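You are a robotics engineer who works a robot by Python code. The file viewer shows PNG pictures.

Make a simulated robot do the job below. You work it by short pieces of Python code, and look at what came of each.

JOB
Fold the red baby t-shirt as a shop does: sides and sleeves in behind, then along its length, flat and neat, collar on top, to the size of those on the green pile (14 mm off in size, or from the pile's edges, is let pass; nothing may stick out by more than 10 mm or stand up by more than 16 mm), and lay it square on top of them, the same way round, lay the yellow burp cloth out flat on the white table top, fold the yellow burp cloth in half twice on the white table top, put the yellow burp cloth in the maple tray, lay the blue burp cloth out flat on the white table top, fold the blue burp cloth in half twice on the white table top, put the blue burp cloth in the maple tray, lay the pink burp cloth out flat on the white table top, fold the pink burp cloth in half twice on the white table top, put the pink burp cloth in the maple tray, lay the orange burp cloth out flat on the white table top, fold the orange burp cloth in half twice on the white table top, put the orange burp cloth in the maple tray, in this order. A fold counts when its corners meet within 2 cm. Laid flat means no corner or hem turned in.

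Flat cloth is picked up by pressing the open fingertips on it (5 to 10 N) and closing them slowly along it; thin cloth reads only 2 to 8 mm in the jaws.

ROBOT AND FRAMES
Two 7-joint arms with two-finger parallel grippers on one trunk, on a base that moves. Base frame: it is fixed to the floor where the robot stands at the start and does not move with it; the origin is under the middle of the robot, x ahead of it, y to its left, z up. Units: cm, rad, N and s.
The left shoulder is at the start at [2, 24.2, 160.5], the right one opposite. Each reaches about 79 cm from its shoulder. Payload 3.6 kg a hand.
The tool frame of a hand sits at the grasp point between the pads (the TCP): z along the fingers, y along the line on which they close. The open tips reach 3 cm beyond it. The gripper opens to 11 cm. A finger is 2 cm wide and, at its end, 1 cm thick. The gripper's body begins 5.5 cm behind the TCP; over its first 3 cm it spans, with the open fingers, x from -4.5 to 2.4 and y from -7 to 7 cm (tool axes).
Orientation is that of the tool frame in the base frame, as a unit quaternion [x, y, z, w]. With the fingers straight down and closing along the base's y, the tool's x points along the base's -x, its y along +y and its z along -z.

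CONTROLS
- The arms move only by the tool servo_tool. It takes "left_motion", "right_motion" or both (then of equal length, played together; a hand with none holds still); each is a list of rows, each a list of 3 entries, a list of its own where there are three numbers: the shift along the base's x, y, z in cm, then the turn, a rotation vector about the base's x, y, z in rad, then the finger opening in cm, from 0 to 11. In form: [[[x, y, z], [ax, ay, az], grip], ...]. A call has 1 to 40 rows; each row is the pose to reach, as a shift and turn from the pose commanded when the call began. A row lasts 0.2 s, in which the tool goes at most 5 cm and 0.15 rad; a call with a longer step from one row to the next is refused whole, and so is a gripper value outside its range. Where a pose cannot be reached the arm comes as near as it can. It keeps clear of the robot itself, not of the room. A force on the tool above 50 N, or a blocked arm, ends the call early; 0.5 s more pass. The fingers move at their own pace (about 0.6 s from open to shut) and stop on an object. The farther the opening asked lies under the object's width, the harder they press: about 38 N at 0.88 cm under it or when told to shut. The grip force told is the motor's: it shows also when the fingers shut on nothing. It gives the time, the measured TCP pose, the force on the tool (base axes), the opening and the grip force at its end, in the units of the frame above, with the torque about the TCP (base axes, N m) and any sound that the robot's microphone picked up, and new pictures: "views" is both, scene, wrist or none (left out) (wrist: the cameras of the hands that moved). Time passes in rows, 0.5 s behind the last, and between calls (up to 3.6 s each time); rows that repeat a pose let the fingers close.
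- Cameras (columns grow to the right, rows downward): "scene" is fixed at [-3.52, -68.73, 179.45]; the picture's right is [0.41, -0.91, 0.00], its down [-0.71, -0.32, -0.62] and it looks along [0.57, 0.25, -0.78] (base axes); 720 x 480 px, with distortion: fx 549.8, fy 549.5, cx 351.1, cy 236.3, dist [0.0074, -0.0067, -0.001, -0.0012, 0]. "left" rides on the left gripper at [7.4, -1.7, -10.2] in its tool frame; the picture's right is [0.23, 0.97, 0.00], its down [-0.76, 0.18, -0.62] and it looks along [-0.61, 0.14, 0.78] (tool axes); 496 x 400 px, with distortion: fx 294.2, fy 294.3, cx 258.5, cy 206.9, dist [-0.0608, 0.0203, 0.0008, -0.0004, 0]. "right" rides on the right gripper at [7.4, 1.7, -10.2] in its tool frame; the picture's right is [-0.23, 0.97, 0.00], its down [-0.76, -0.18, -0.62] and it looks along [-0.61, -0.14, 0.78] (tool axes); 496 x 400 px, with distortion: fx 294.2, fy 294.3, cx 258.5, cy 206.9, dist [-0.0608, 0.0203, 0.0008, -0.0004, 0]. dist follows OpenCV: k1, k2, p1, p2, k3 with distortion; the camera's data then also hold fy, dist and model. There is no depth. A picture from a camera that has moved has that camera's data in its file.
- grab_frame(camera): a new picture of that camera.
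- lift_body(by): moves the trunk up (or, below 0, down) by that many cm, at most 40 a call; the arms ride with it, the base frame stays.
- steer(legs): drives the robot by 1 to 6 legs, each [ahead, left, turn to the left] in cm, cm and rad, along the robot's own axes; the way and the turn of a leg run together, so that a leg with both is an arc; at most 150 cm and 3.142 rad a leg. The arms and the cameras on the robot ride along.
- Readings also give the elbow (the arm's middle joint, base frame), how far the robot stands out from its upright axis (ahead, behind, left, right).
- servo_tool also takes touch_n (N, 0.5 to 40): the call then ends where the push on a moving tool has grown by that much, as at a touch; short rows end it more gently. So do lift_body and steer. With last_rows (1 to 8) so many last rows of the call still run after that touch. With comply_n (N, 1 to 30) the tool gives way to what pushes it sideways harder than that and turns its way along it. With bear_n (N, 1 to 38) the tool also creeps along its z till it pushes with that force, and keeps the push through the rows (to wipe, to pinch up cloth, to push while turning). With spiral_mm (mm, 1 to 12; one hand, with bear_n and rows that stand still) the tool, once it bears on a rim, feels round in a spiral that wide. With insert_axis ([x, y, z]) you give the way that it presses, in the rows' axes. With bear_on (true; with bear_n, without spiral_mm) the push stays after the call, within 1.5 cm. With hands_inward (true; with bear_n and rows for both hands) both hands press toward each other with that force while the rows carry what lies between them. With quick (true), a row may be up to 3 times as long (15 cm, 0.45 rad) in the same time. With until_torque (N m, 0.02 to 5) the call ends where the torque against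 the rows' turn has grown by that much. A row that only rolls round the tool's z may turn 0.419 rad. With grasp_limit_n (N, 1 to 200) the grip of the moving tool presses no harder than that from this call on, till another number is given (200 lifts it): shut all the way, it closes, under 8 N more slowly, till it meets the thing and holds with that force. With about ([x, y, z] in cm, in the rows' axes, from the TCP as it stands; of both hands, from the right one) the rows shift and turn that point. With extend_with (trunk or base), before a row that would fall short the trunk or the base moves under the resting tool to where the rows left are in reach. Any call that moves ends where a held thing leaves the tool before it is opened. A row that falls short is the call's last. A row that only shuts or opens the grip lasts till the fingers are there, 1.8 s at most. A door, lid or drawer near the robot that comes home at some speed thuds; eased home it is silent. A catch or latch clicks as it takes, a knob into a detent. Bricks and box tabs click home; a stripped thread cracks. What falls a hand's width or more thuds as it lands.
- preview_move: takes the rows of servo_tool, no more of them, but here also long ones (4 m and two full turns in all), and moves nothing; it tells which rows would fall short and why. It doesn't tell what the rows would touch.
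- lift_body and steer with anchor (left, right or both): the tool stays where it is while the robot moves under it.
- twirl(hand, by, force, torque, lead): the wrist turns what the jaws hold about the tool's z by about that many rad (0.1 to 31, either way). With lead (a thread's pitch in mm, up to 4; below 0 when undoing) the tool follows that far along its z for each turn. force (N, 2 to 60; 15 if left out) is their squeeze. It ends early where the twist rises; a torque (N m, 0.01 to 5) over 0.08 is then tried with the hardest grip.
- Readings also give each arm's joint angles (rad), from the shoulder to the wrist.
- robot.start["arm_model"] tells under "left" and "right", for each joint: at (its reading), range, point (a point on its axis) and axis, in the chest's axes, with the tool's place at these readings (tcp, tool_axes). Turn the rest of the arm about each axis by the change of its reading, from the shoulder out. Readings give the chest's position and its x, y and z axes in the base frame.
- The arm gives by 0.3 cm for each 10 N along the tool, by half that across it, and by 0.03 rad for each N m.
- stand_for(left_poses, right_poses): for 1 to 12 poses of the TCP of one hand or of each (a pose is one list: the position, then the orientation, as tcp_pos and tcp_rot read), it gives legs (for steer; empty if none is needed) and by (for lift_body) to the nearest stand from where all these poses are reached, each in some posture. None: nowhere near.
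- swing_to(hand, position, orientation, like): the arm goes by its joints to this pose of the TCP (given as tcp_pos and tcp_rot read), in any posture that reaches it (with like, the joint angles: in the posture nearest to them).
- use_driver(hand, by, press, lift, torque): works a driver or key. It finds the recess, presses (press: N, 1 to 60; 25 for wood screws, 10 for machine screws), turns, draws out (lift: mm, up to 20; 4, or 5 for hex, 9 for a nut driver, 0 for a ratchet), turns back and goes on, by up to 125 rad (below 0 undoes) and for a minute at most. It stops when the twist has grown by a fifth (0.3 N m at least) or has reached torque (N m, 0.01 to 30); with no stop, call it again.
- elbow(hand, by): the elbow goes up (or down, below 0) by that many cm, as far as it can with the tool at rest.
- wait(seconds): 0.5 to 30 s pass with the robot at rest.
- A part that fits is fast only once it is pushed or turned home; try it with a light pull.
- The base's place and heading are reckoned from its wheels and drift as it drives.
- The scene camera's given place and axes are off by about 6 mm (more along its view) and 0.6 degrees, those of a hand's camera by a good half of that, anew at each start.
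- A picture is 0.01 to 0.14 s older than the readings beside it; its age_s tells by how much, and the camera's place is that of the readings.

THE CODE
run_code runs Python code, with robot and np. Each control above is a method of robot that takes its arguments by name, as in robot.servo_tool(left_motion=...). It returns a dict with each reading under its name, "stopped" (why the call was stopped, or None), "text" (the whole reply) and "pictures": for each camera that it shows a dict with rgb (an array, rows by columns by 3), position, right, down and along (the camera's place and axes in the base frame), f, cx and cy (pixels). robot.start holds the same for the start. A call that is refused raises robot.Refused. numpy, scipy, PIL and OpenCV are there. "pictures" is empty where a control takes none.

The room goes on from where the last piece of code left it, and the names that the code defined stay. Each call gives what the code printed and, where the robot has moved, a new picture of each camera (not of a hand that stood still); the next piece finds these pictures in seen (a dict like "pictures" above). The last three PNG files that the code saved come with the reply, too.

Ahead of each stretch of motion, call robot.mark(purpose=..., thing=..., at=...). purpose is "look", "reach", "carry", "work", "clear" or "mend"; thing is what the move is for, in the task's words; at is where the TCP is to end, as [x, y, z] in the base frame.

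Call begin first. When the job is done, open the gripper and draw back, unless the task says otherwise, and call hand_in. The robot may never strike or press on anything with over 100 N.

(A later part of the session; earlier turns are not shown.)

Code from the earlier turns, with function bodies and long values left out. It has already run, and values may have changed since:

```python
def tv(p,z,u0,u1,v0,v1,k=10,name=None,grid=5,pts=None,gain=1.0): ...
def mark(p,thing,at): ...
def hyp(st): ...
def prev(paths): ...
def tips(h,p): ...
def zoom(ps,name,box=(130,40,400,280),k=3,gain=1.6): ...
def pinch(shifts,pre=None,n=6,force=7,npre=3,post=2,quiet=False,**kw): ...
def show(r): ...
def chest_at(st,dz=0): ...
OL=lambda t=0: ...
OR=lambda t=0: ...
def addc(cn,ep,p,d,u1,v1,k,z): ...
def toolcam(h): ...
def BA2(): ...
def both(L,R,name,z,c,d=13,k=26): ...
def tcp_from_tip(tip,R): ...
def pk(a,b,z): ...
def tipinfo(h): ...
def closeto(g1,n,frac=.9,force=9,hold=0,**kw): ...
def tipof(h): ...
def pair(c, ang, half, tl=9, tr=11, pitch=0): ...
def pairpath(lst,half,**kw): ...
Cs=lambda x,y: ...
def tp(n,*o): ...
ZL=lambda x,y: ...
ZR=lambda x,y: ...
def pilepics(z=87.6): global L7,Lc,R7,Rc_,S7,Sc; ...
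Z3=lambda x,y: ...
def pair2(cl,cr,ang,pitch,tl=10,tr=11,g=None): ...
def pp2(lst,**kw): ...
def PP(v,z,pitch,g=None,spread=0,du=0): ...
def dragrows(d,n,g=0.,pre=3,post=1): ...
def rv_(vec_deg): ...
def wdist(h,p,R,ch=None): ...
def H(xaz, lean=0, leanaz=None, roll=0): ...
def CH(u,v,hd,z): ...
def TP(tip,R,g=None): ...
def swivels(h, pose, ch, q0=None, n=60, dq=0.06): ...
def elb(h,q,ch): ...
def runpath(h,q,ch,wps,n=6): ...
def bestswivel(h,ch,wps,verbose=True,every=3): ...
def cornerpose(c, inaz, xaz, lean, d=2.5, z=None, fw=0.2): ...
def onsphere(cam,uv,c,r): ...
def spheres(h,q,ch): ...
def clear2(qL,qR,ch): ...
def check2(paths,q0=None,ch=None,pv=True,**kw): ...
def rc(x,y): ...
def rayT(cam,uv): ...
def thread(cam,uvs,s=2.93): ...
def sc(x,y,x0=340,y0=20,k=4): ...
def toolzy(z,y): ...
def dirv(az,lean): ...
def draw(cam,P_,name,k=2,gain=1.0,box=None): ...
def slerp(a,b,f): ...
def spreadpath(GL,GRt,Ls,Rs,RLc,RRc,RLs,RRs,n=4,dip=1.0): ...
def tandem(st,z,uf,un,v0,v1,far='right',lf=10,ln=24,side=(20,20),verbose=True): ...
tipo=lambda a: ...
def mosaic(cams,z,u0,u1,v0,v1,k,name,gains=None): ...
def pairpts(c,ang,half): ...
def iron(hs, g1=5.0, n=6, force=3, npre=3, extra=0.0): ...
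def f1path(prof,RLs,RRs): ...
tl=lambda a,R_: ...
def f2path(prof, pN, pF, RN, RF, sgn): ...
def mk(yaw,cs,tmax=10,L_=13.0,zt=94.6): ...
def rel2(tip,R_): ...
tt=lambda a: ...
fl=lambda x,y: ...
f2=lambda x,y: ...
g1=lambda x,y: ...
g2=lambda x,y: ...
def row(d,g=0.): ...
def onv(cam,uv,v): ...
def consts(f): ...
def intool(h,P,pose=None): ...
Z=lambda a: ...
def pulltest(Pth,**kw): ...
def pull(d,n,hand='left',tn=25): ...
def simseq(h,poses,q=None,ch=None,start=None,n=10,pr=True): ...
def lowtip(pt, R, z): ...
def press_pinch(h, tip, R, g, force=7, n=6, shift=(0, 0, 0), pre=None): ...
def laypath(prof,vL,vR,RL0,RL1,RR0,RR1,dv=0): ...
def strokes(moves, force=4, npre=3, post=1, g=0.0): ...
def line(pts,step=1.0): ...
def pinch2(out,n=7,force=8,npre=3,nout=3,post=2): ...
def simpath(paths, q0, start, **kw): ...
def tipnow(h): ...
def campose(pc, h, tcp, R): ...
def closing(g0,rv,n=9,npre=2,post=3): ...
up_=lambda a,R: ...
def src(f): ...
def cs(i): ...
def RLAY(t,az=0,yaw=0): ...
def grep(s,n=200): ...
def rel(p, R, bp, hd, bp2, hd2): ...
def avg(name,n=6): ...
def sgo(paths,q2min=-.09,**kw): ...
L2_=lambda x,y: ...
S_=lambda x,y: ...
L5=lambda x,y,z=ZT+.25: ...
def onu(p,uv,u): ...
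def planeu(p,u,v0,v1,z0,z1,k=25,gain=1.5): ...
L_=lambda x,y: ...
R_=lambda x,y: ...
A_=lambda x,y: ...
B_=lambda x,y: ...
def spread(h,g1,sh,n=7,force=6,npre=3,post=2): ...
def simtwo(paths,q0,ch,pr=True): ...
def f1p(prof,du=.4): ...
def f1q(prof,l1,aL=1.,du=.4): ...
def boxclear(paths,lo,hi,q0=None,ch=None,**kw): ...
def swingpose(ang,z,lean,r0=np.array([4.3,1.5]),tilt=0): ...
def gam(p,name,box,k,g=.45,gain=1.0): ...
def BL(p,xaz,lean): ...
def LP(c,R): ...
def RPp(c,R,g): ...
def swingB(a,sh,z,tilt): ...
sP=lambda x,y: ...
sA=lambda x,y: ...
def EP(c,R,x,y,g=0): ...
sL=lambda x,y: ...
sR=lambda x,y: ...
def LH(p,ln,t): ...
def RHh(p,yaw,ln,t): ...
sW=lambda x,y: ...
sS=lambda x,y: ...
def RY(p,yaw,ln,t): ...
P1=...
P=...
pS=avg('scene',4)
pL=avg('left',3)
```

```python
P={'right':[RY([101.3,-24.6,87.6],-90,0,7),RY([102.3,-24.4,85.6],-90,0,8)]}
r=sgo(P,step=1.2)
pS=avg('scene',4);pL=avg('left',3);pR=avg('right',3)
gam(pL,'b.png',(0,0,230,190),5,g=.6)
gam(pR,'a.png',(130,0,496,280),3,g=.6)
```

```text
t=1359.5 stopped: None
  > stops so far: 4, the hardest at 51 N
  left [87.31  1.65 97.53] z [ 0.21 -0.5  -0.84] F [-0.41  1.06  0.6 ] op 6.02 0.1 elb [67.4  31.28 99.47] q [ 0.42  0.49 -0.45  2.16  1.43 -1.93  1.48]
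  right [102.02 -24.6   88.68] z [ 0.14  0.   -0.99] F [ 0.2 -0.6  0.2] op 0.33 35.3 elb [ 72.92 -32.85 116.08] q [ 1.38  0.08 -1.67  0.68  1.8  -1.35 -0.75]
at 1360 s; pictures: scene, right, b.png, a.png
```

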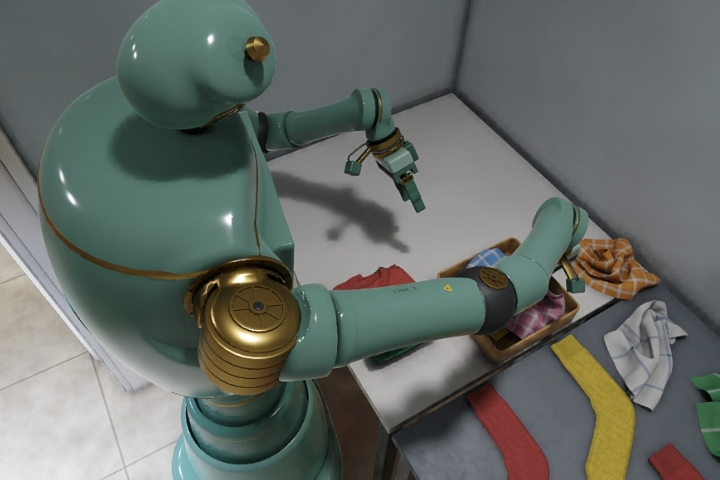

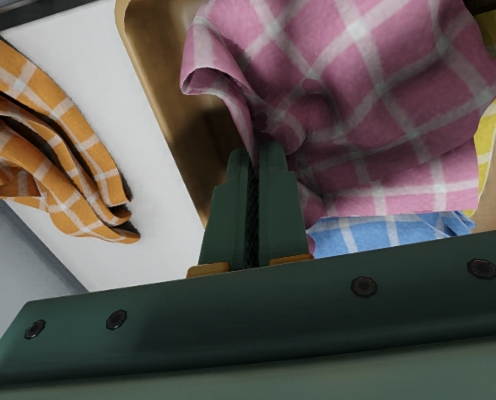

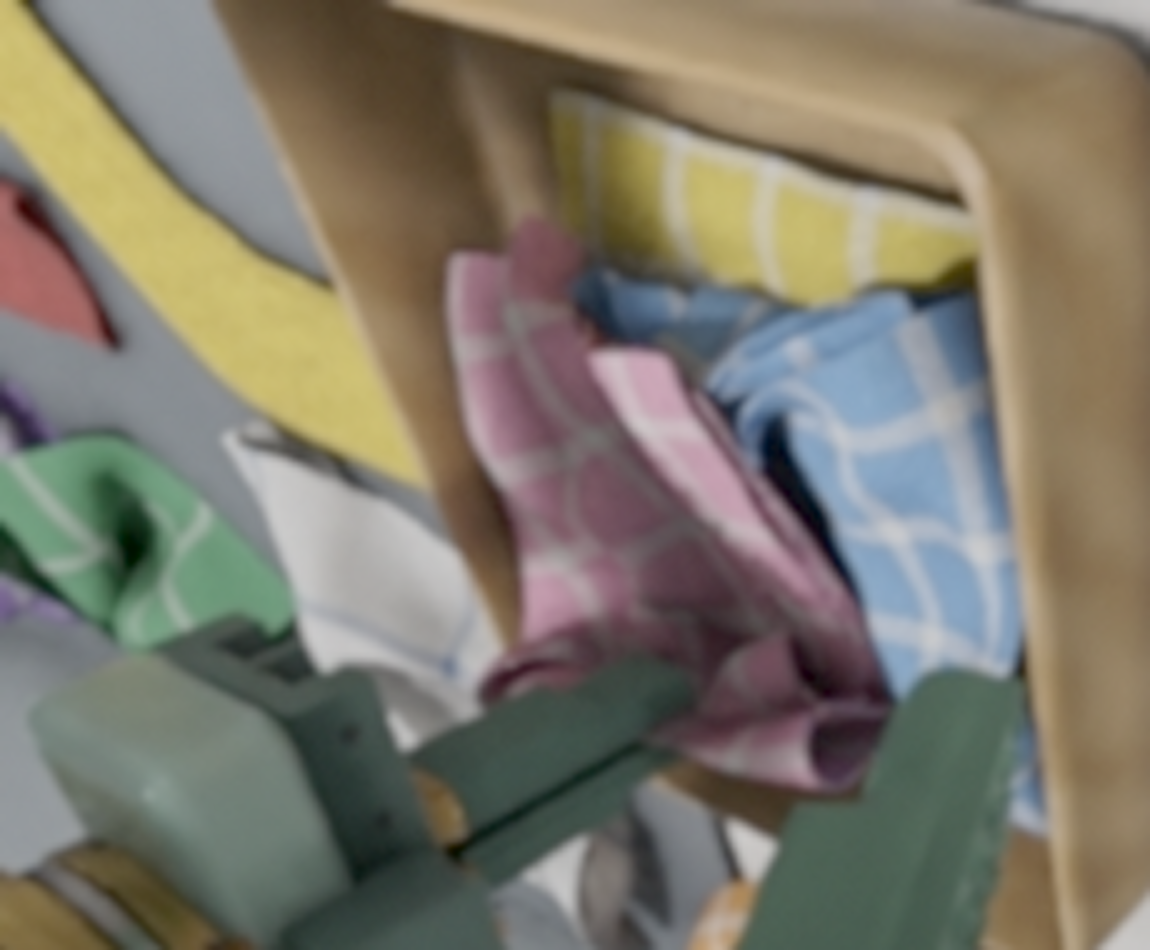

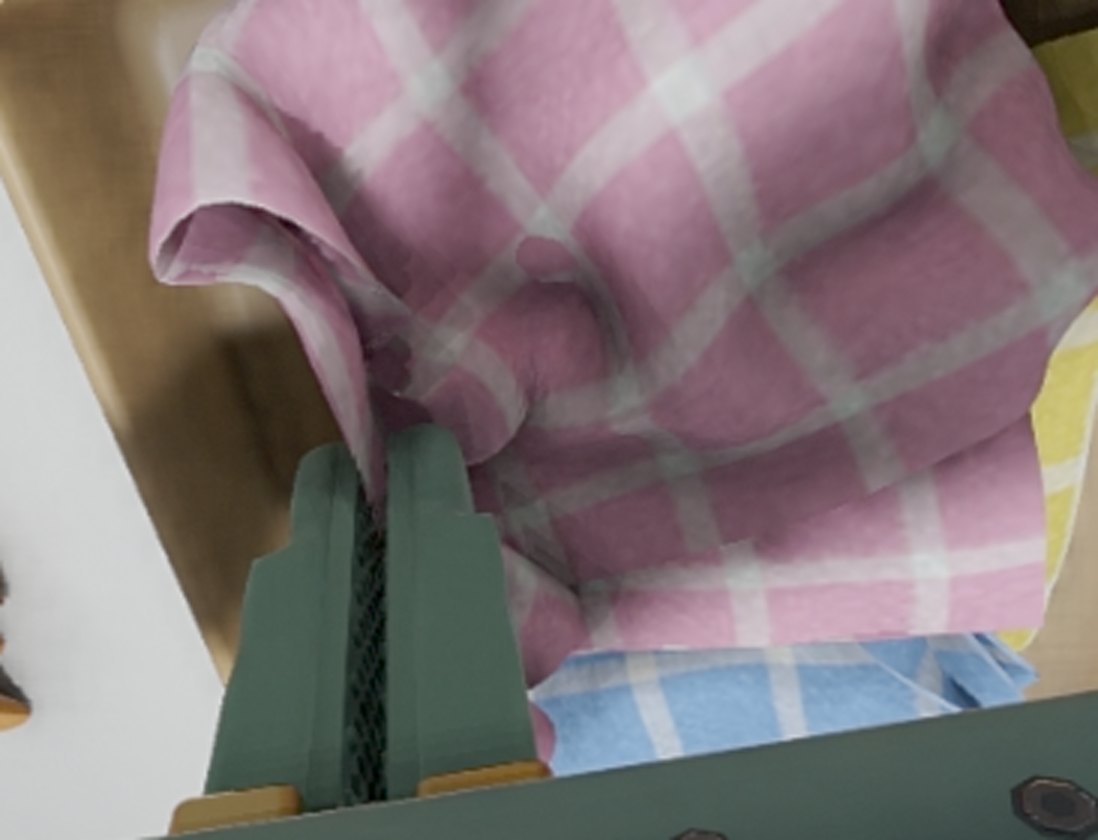

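```python
mark('clear','pink burp cloth',[100,-26,100])
def RYg(p,yaw,ln,t,g): return TP(p,tl(t,H(yaw,ln,yaw+90)),g)
r=sgo({'right':[RYg([102.0,-24.3,84.8],-90,0,8,0),RYg([102.0,-24.3,84.8],-90,0,8,1.2),RYg([102.0,-24.3,85.2],-90,0,8,2.6),RYg([102.2,-24.3,89],-90,0,8,3),RYg([101,-24.3,94],-90,0,8,3)]},step=1.5)
pS=avg('scene',4);pL=avg('left',3);pR=avg('right',3)
gam(pL,'b.png',(0,0,230,190),5,g=.6)
gam(pR,'a.png',(130,0,496,280),3,g=.6)
```

```text
t=1362.5 stopped: None
  > stops so far: 4, the hardest at 51 N
  left [87.3   1.66 97.52] z [ 0.21 -0.5  -0.84] F [ 0.52 -0.36  0.8 ] op 6.02 0.1 elb [67.25 31.08 99.73] q [ 0.41  0.49 -0.45  2.16  1.43 -1.93  1.48]
  right [100.58 -24.37  97.01] z [ 0.14 -0.   -0.99] F [0.76 0.31 0.1 ] op 3.02 0.0 elb [ 73.02 -37.64 121.2 ] q [ 1.54  0.23 -1.69  1.03  1.89 -1.51 -0.52]
at 1363 s; pictures: scene, right, b.png, a.png
```

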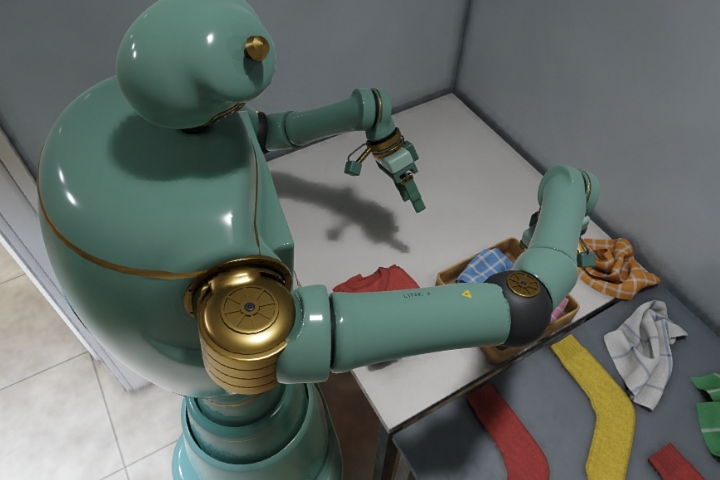

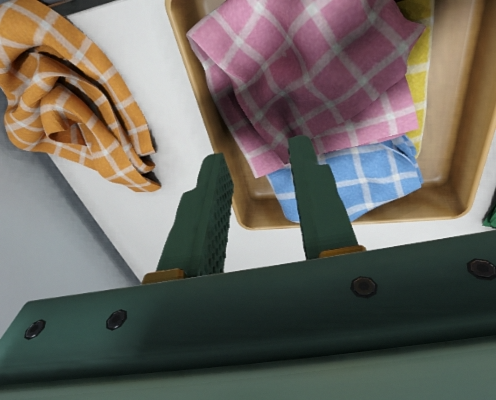

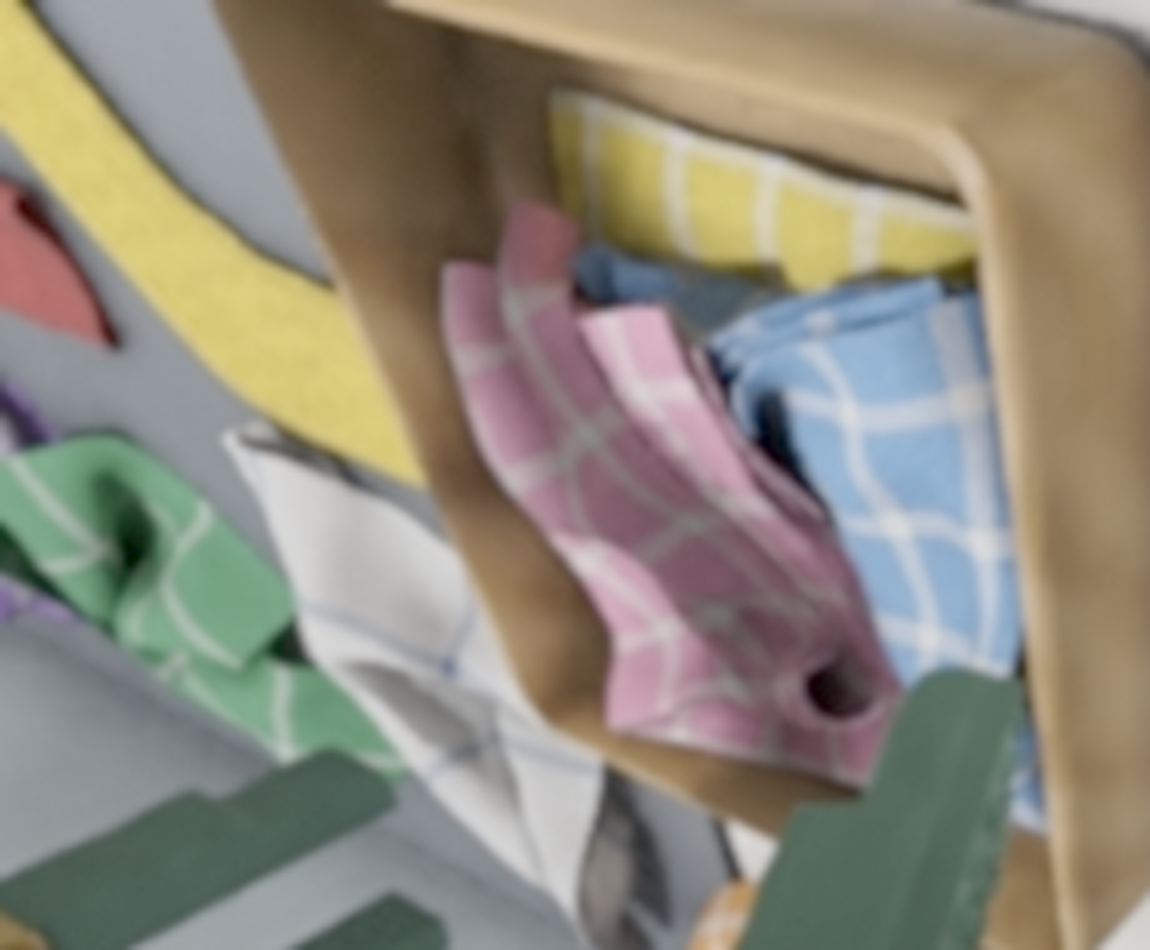

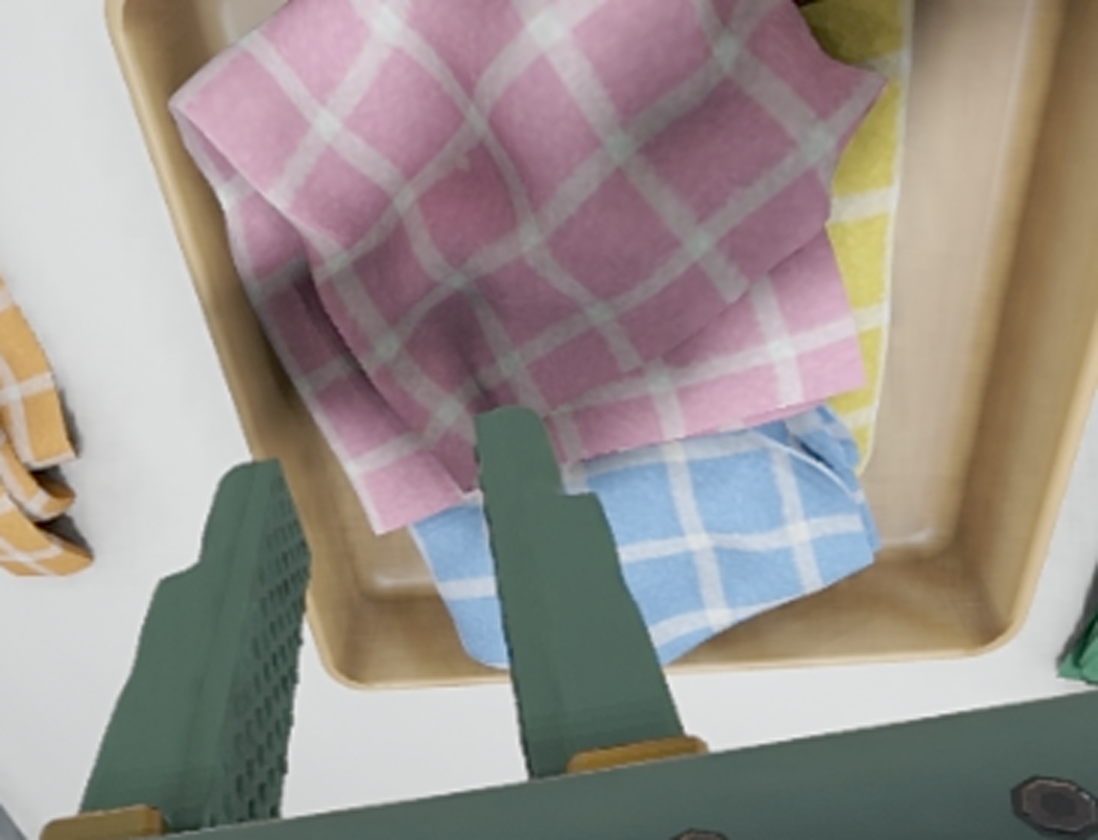

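```python
c1=tp('top corner',(pR,(425,25)),(pL,(104,40.6)))
c2=tp('2nd corner',(pR,(418.3,129)),(pL,(133,61.6)))
c3=tp('tube far right',(pR,(130+170/3,102/3)),(pL,(612/5,728/5)))
tv(pR,85,84,108,-34,-10,30,'a.png',grid=2,gain=1.2)
gam(pL,'b.png',(70,20,190,130),9,g=.5)
gam(pR,'c.png',(340,0,460,170),6,g=.7)
```

```text
top corner [ 90.84 -27.07  83.78] [0.37, 0.37]
2nd corner [ 91.08 -20.58  85.51] [0.29, 0.29]
tube far right [106.37 -29.87  84.82] [0.28, 0.28]
at 1363 s; pictures: a.png, b.png, c.png
```

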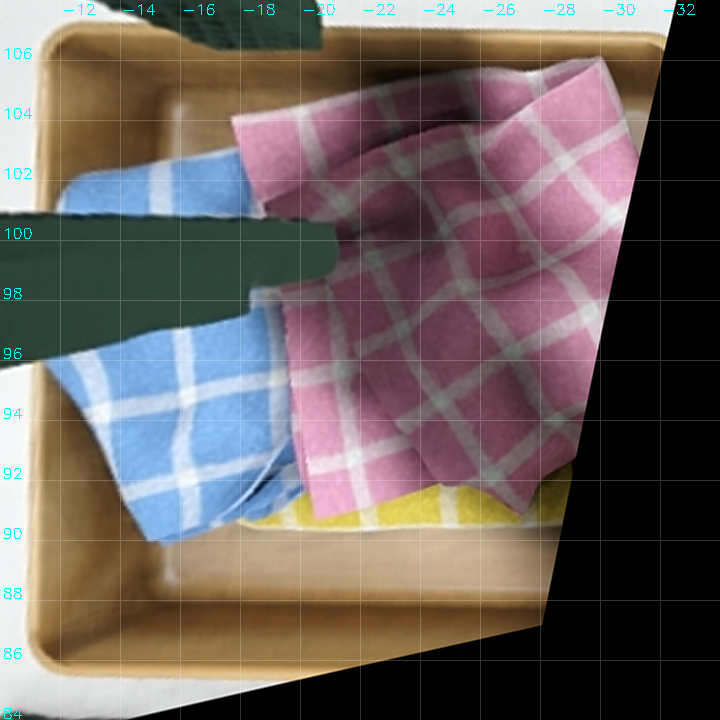

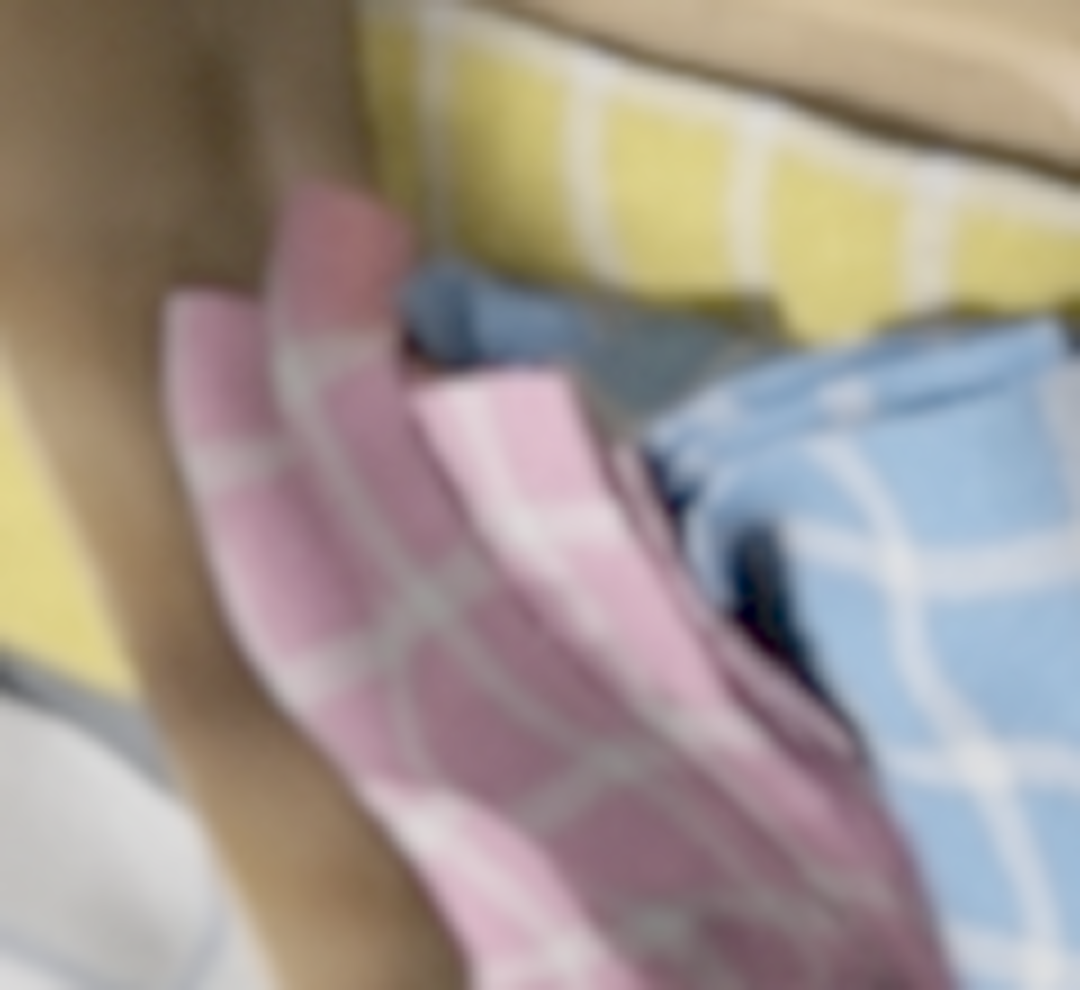

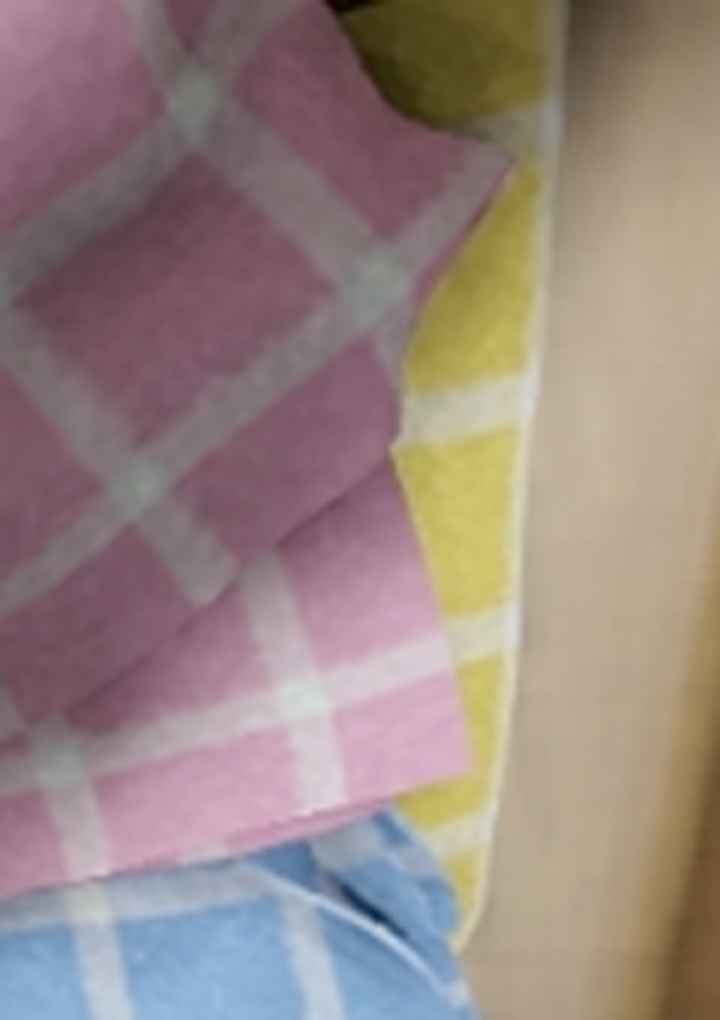

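```python
RC=tl(8,H(28))
mark('mend','pink burp cloth',[91.2,-26.4,88])
P={'right':[TP([96,-25.5,93],tl(8,H(-30)),4),TP([91.0,-26.4,88],RC,4.5)]}
r=sgo(P,step=3,astep=.15)
pR2=avg('right',3)
tv(pR2,84,84,100,-33,-15,45,'a.png',grid=2,gain=1.2)
```

```text
t=1366.3 stopped: None
  > stops so far: 4, the hardest at 51 N
  left [87.31  1.65 97.52] z [ 0.21 -0.5  -0.84] F [-0.12  0.16  0.4 ] op 6.02 0.1 elb [67.25 31.08 99.73] q [ 0.41  0.49 -0.45  2.16  1.43 -1.93  1.48]
  right [ 90.55 -26.36  91.02] z [ 0.14 -0.   -0.99] F [-0.38  0.34  0.3 ] op 4.5 0.0 elb [ 67.34 -45.28 116.97] q [ 1.36  0.53 -1.65  1.55  1.63 -1.49 -2.3 ]
at 1366 s; pictures: scene, right, a.png
```

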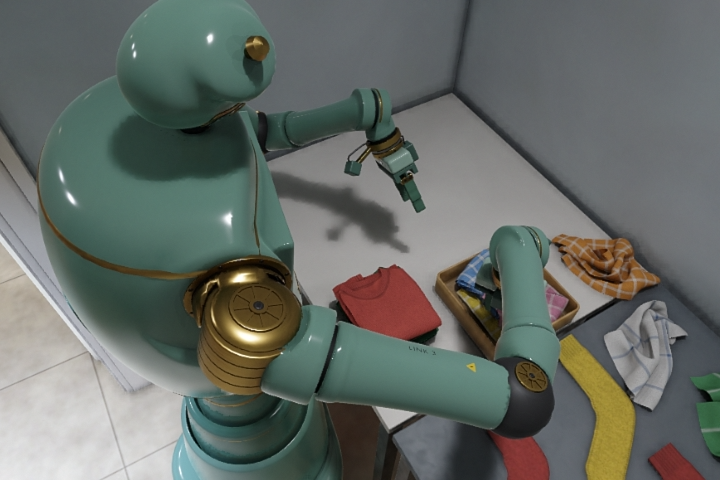

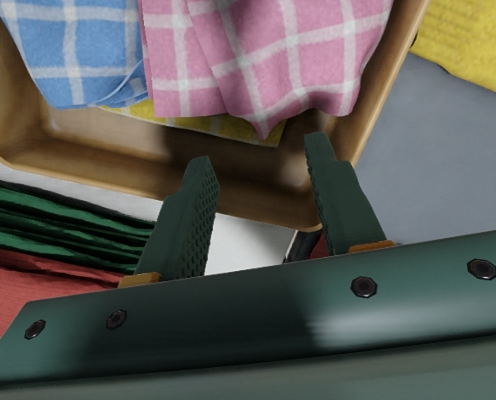

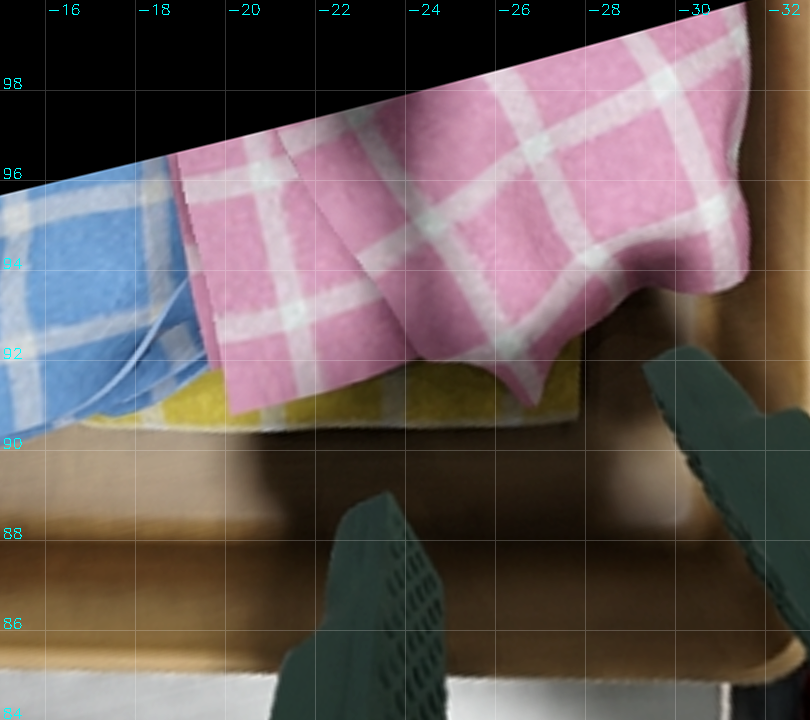

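```python
tp('ridge end',(pR,(425,25)),(pR2,(264,138)))
RC=tl(8,H(20))
mark('mend','pink burp cloth',[91.3,-26.2,82.9])
r=sgo({'right':[TP([91.0,-26.2,85],RC,3.9),TP([91.2,-26.2,82.95],RC,3.9)]},step=1.5)
pR3=avg('right',3);pL=avg('left',3)
gam(pR3,'a.png',(130,0,400,240),4,g=.7);gam(pL,'b.png',(70,0,190,110),9,g=.5)
```

```text
ridge end [ 90.47 -27.07  82.87] [0.24, 0.24]
t=1367.8 stopped: None
  > stops so far: 4, the hardest at 51 N
  left [87.3   1.66 97.53] z [ 0.21 -0.5  -0.84] F [ 0.3 -0.4 -0.7] op 6.02 0.1 elb [67.25 31.08 99.73] q [ 0.41  0.49 -0.45  2.16  1.43 -1.93  1.48]
  right [ 90.68 -26.18  85.8 ] z [ 0.14 -0.   -0.99] F [-0.52 -0.14  0.2 ] op 3.89 0.0 elb [ 67.34 -43.81 113.96] q [ 1.26  0.47 -1.65  1.43  1.53 -1.39 -2.24]
at 1368 s; pictures: scene, right, a.png, b.png
```

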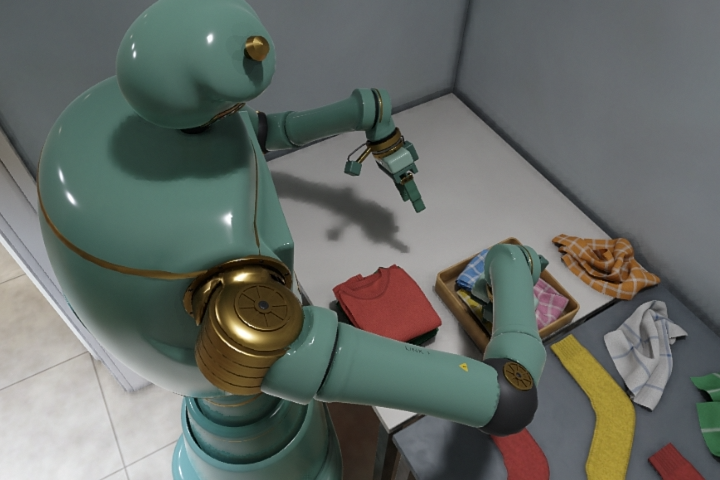

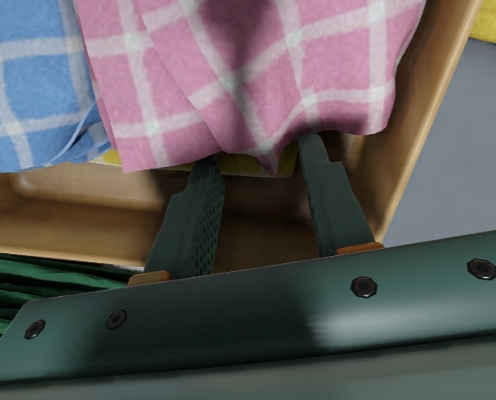

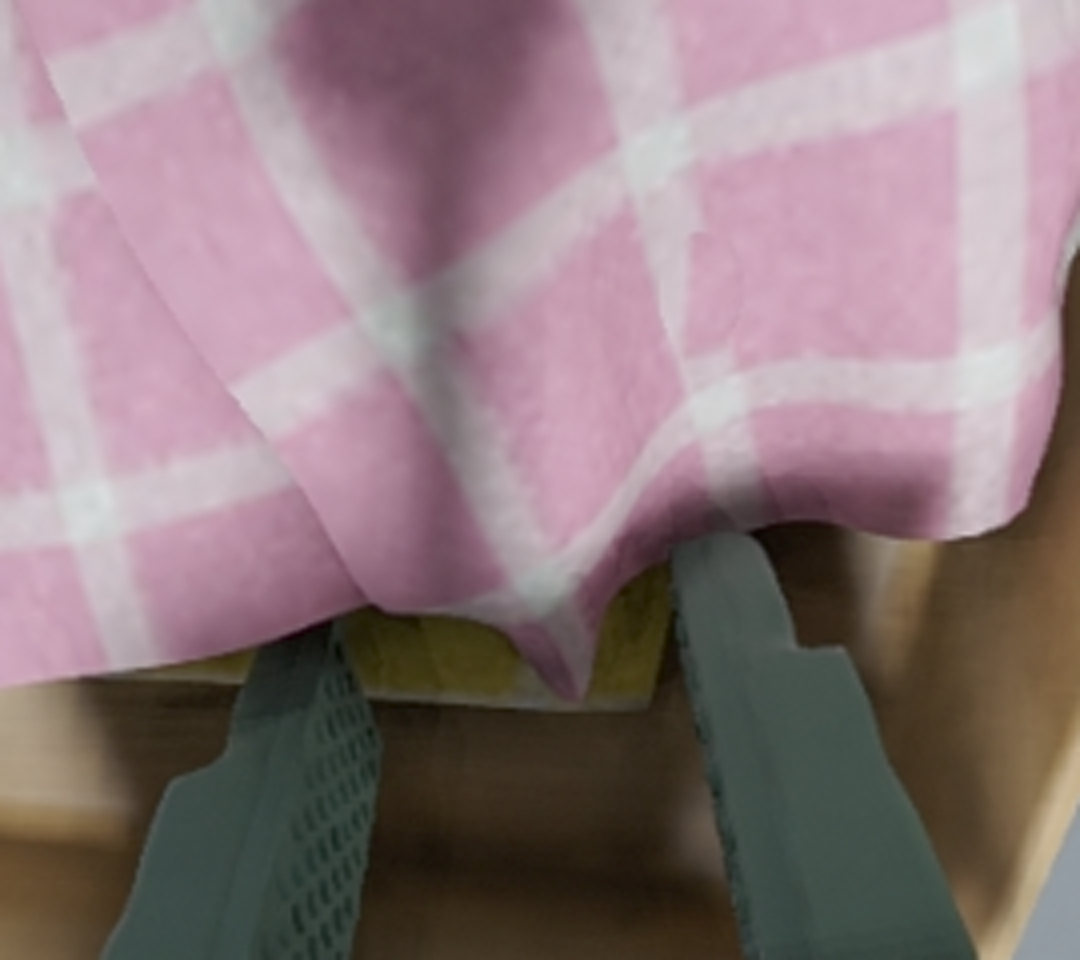

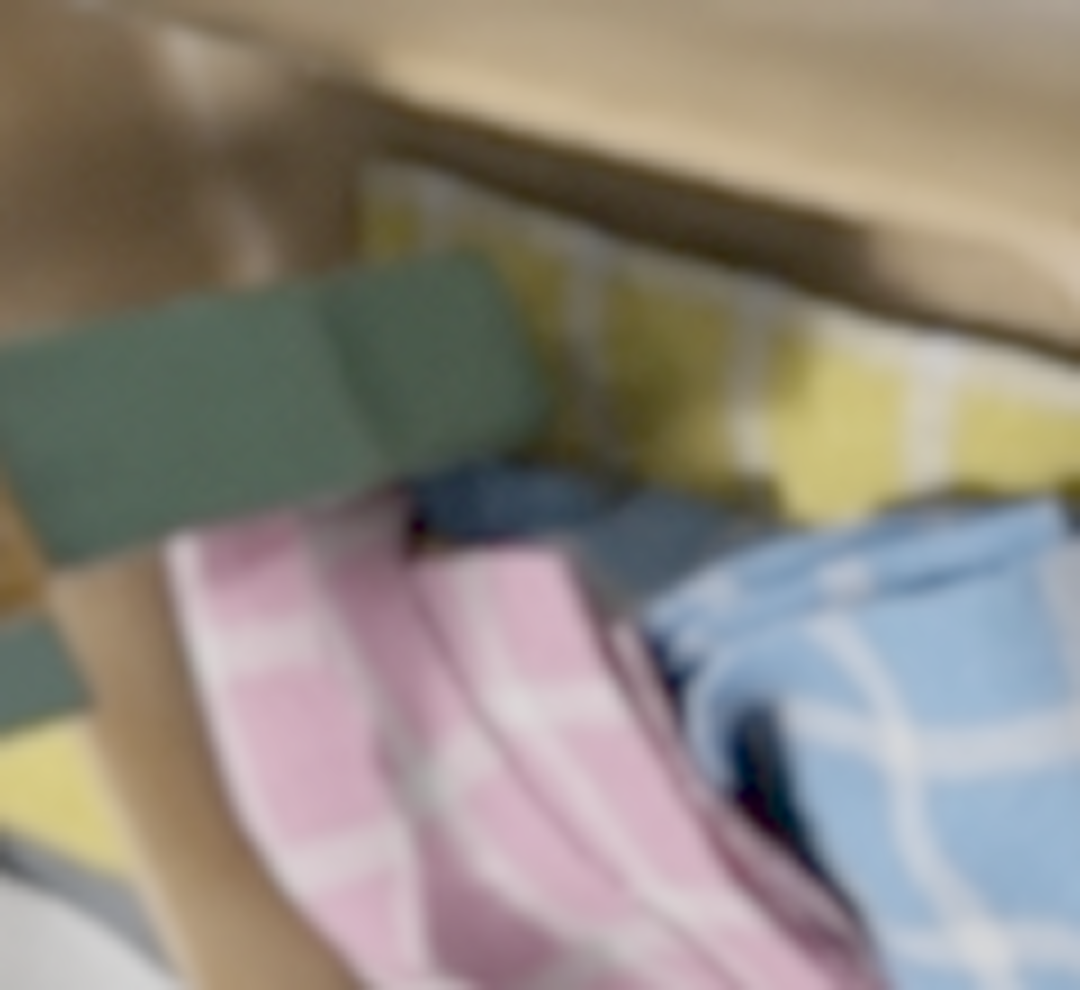

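```python
r=sgo({'right':[TP([91.1,-26.3,82.95],RC,2.5),TP([91.1,-26.4,82.95],RC,1.2),TP([91.1,-26.4,82.95],RC,0),TP([91.1,-26.4,82.95],RC,0)]},step=1.5,hold=2)
r=sgo({'right':[TP([91.0,-25.8,85],RC,0),TP([90.8,-24.6,86.3],RC,0)]},step=1.2)
pR3=avg('right',3);pL=avg('left',3)
gam(pR3,'a.png',(80,0,400,240),3.5,g=.7);gam(pL,'b.png',(60,0,190,120),8,g=.5)
```

```text
t=1369.9 stopped: None
  > stops so far: 4, the hardest at 51 N
  left [87.31  1.65 97.52] z [ 0.21 -0.5  -0.84] F [-0.38  0.34  0.6 ] op 6.02 0.0 elb [67.25 31.08 99.73] q [ 0.41  0.49 -0.45  2.16  1.43 -1.93  1.48]
  right [ 90.59 -26.28  86.08] z [ 0.14 -0.   -0.99] F [-0.45  0.78  0.3 ] op 0.18 37.7 elb [ 67.61 -44.47 114.24] q [ 1.27  0.48 -1.65  1.44  1.54 -1.4  -2.24]
t=1371.4 stopped: None
  > stops so far: 4, the hardest at 51 N
  left [87.3   1.66 97.52] z [ 0.21 -0.5  -0.84] F [-0.07  0.94  0.3 ] op 6.02 0.1 elb [67.25 31.08 99.73] q [ 0.41  0.49 -0.45  2.16  1.43 -1.93  1.48]
  right [ 90.57 -24.56  89.25] z [ 0.14 -0.   -0.99] F [ 0.02 -0.36 -0.2 ] op 0.18 38.0 elb [ 68.   -44.02 115.79] q [ 1.33  0.47 -1.65  1.51  1.59 -1.48 -2.15]
at 1371 s; pictures: scene, right, a.png, b.png
```

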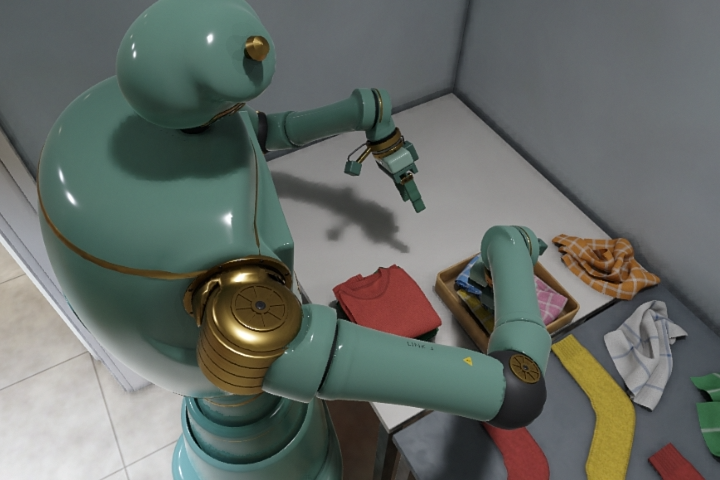

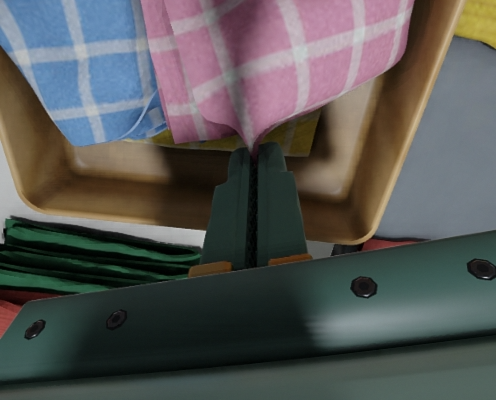

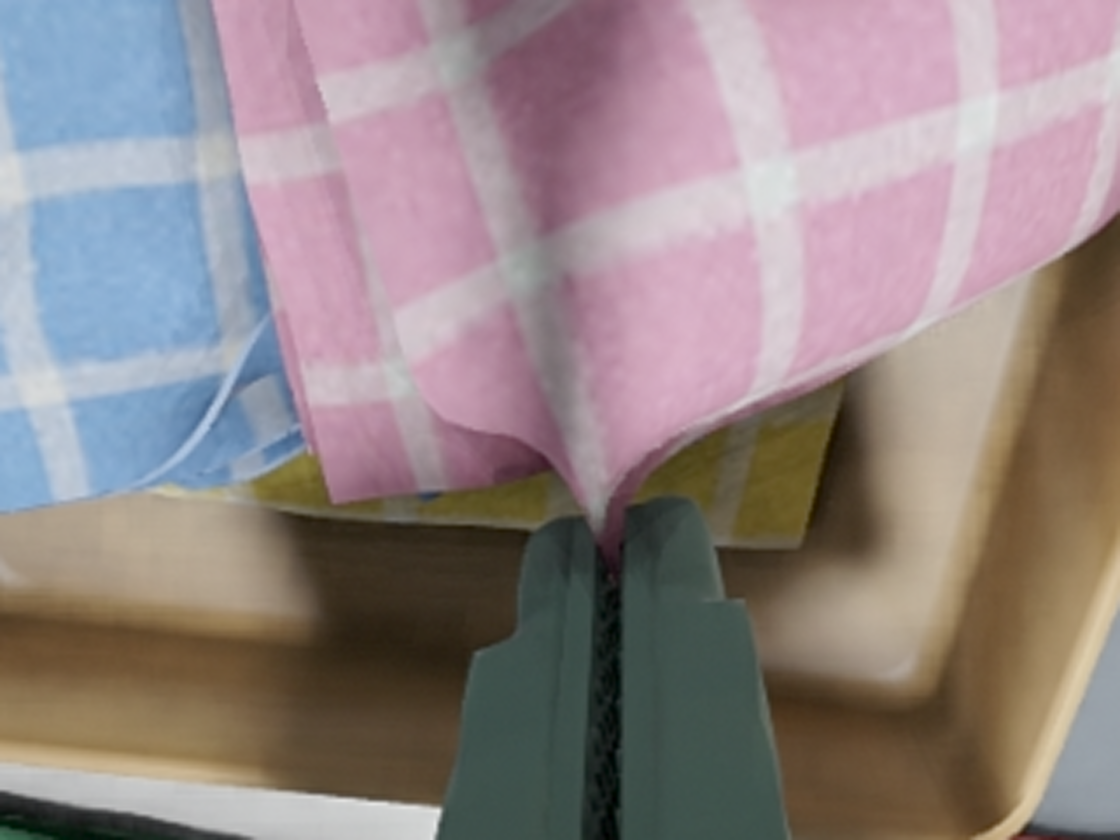

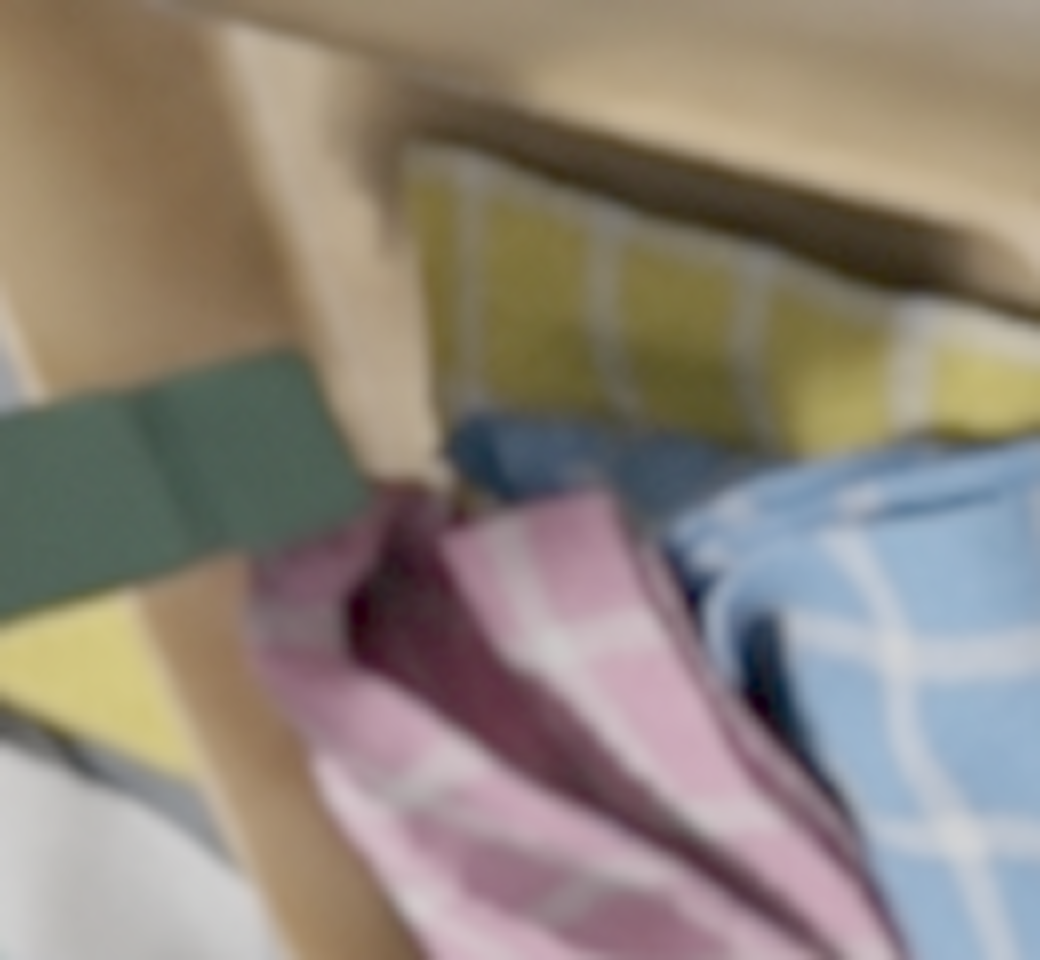

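```python
RC2=tl(8,H(8))
mark('mend','pink burp cloth',[90.9,-21.2,86.1])
r=sgo({'right':[TP([90.7,-22.8,87],tl(8,H(14)),0),TP([90.7,-21.0,86.8],RC2,0),TP([90.8,-21.1,86.1],RC2,0)]},step=1.2)
pR3=avg('right',3);pL=avg('left',3)
gam(pR3,'a.png',(80,0,400,240),3.5,g=.7);gam(pL,'b.png',(60,0,190,120),8,g=.5)
```

```text
t=1373.0 stopped: None
  > stops so far: 4, the hardest at 51 N
  left [87.31  1.65 97.52] z [ 0.21 -0.5  -0.84] F [-0.42  0.06  0.2 ] op 6.02 0.1 elb [67.25 31.08 99.73] q [ 0.41  0.49 -0.45  2.16  1.43 -1.93  1.48]
  right [ 90.41 -21.17  88.88] z [ 0.14  0.   -0.99] F [-0.33 -0.74 -1.2 ] op 0.18 38.0 elb [ 69.43 -42.18 115.67] q [ 1.34  0.4  -1.69  1.51  1.58 -1.47 -1.86]
at 1373 s; pictures: scene, right, a.png, b.png
```

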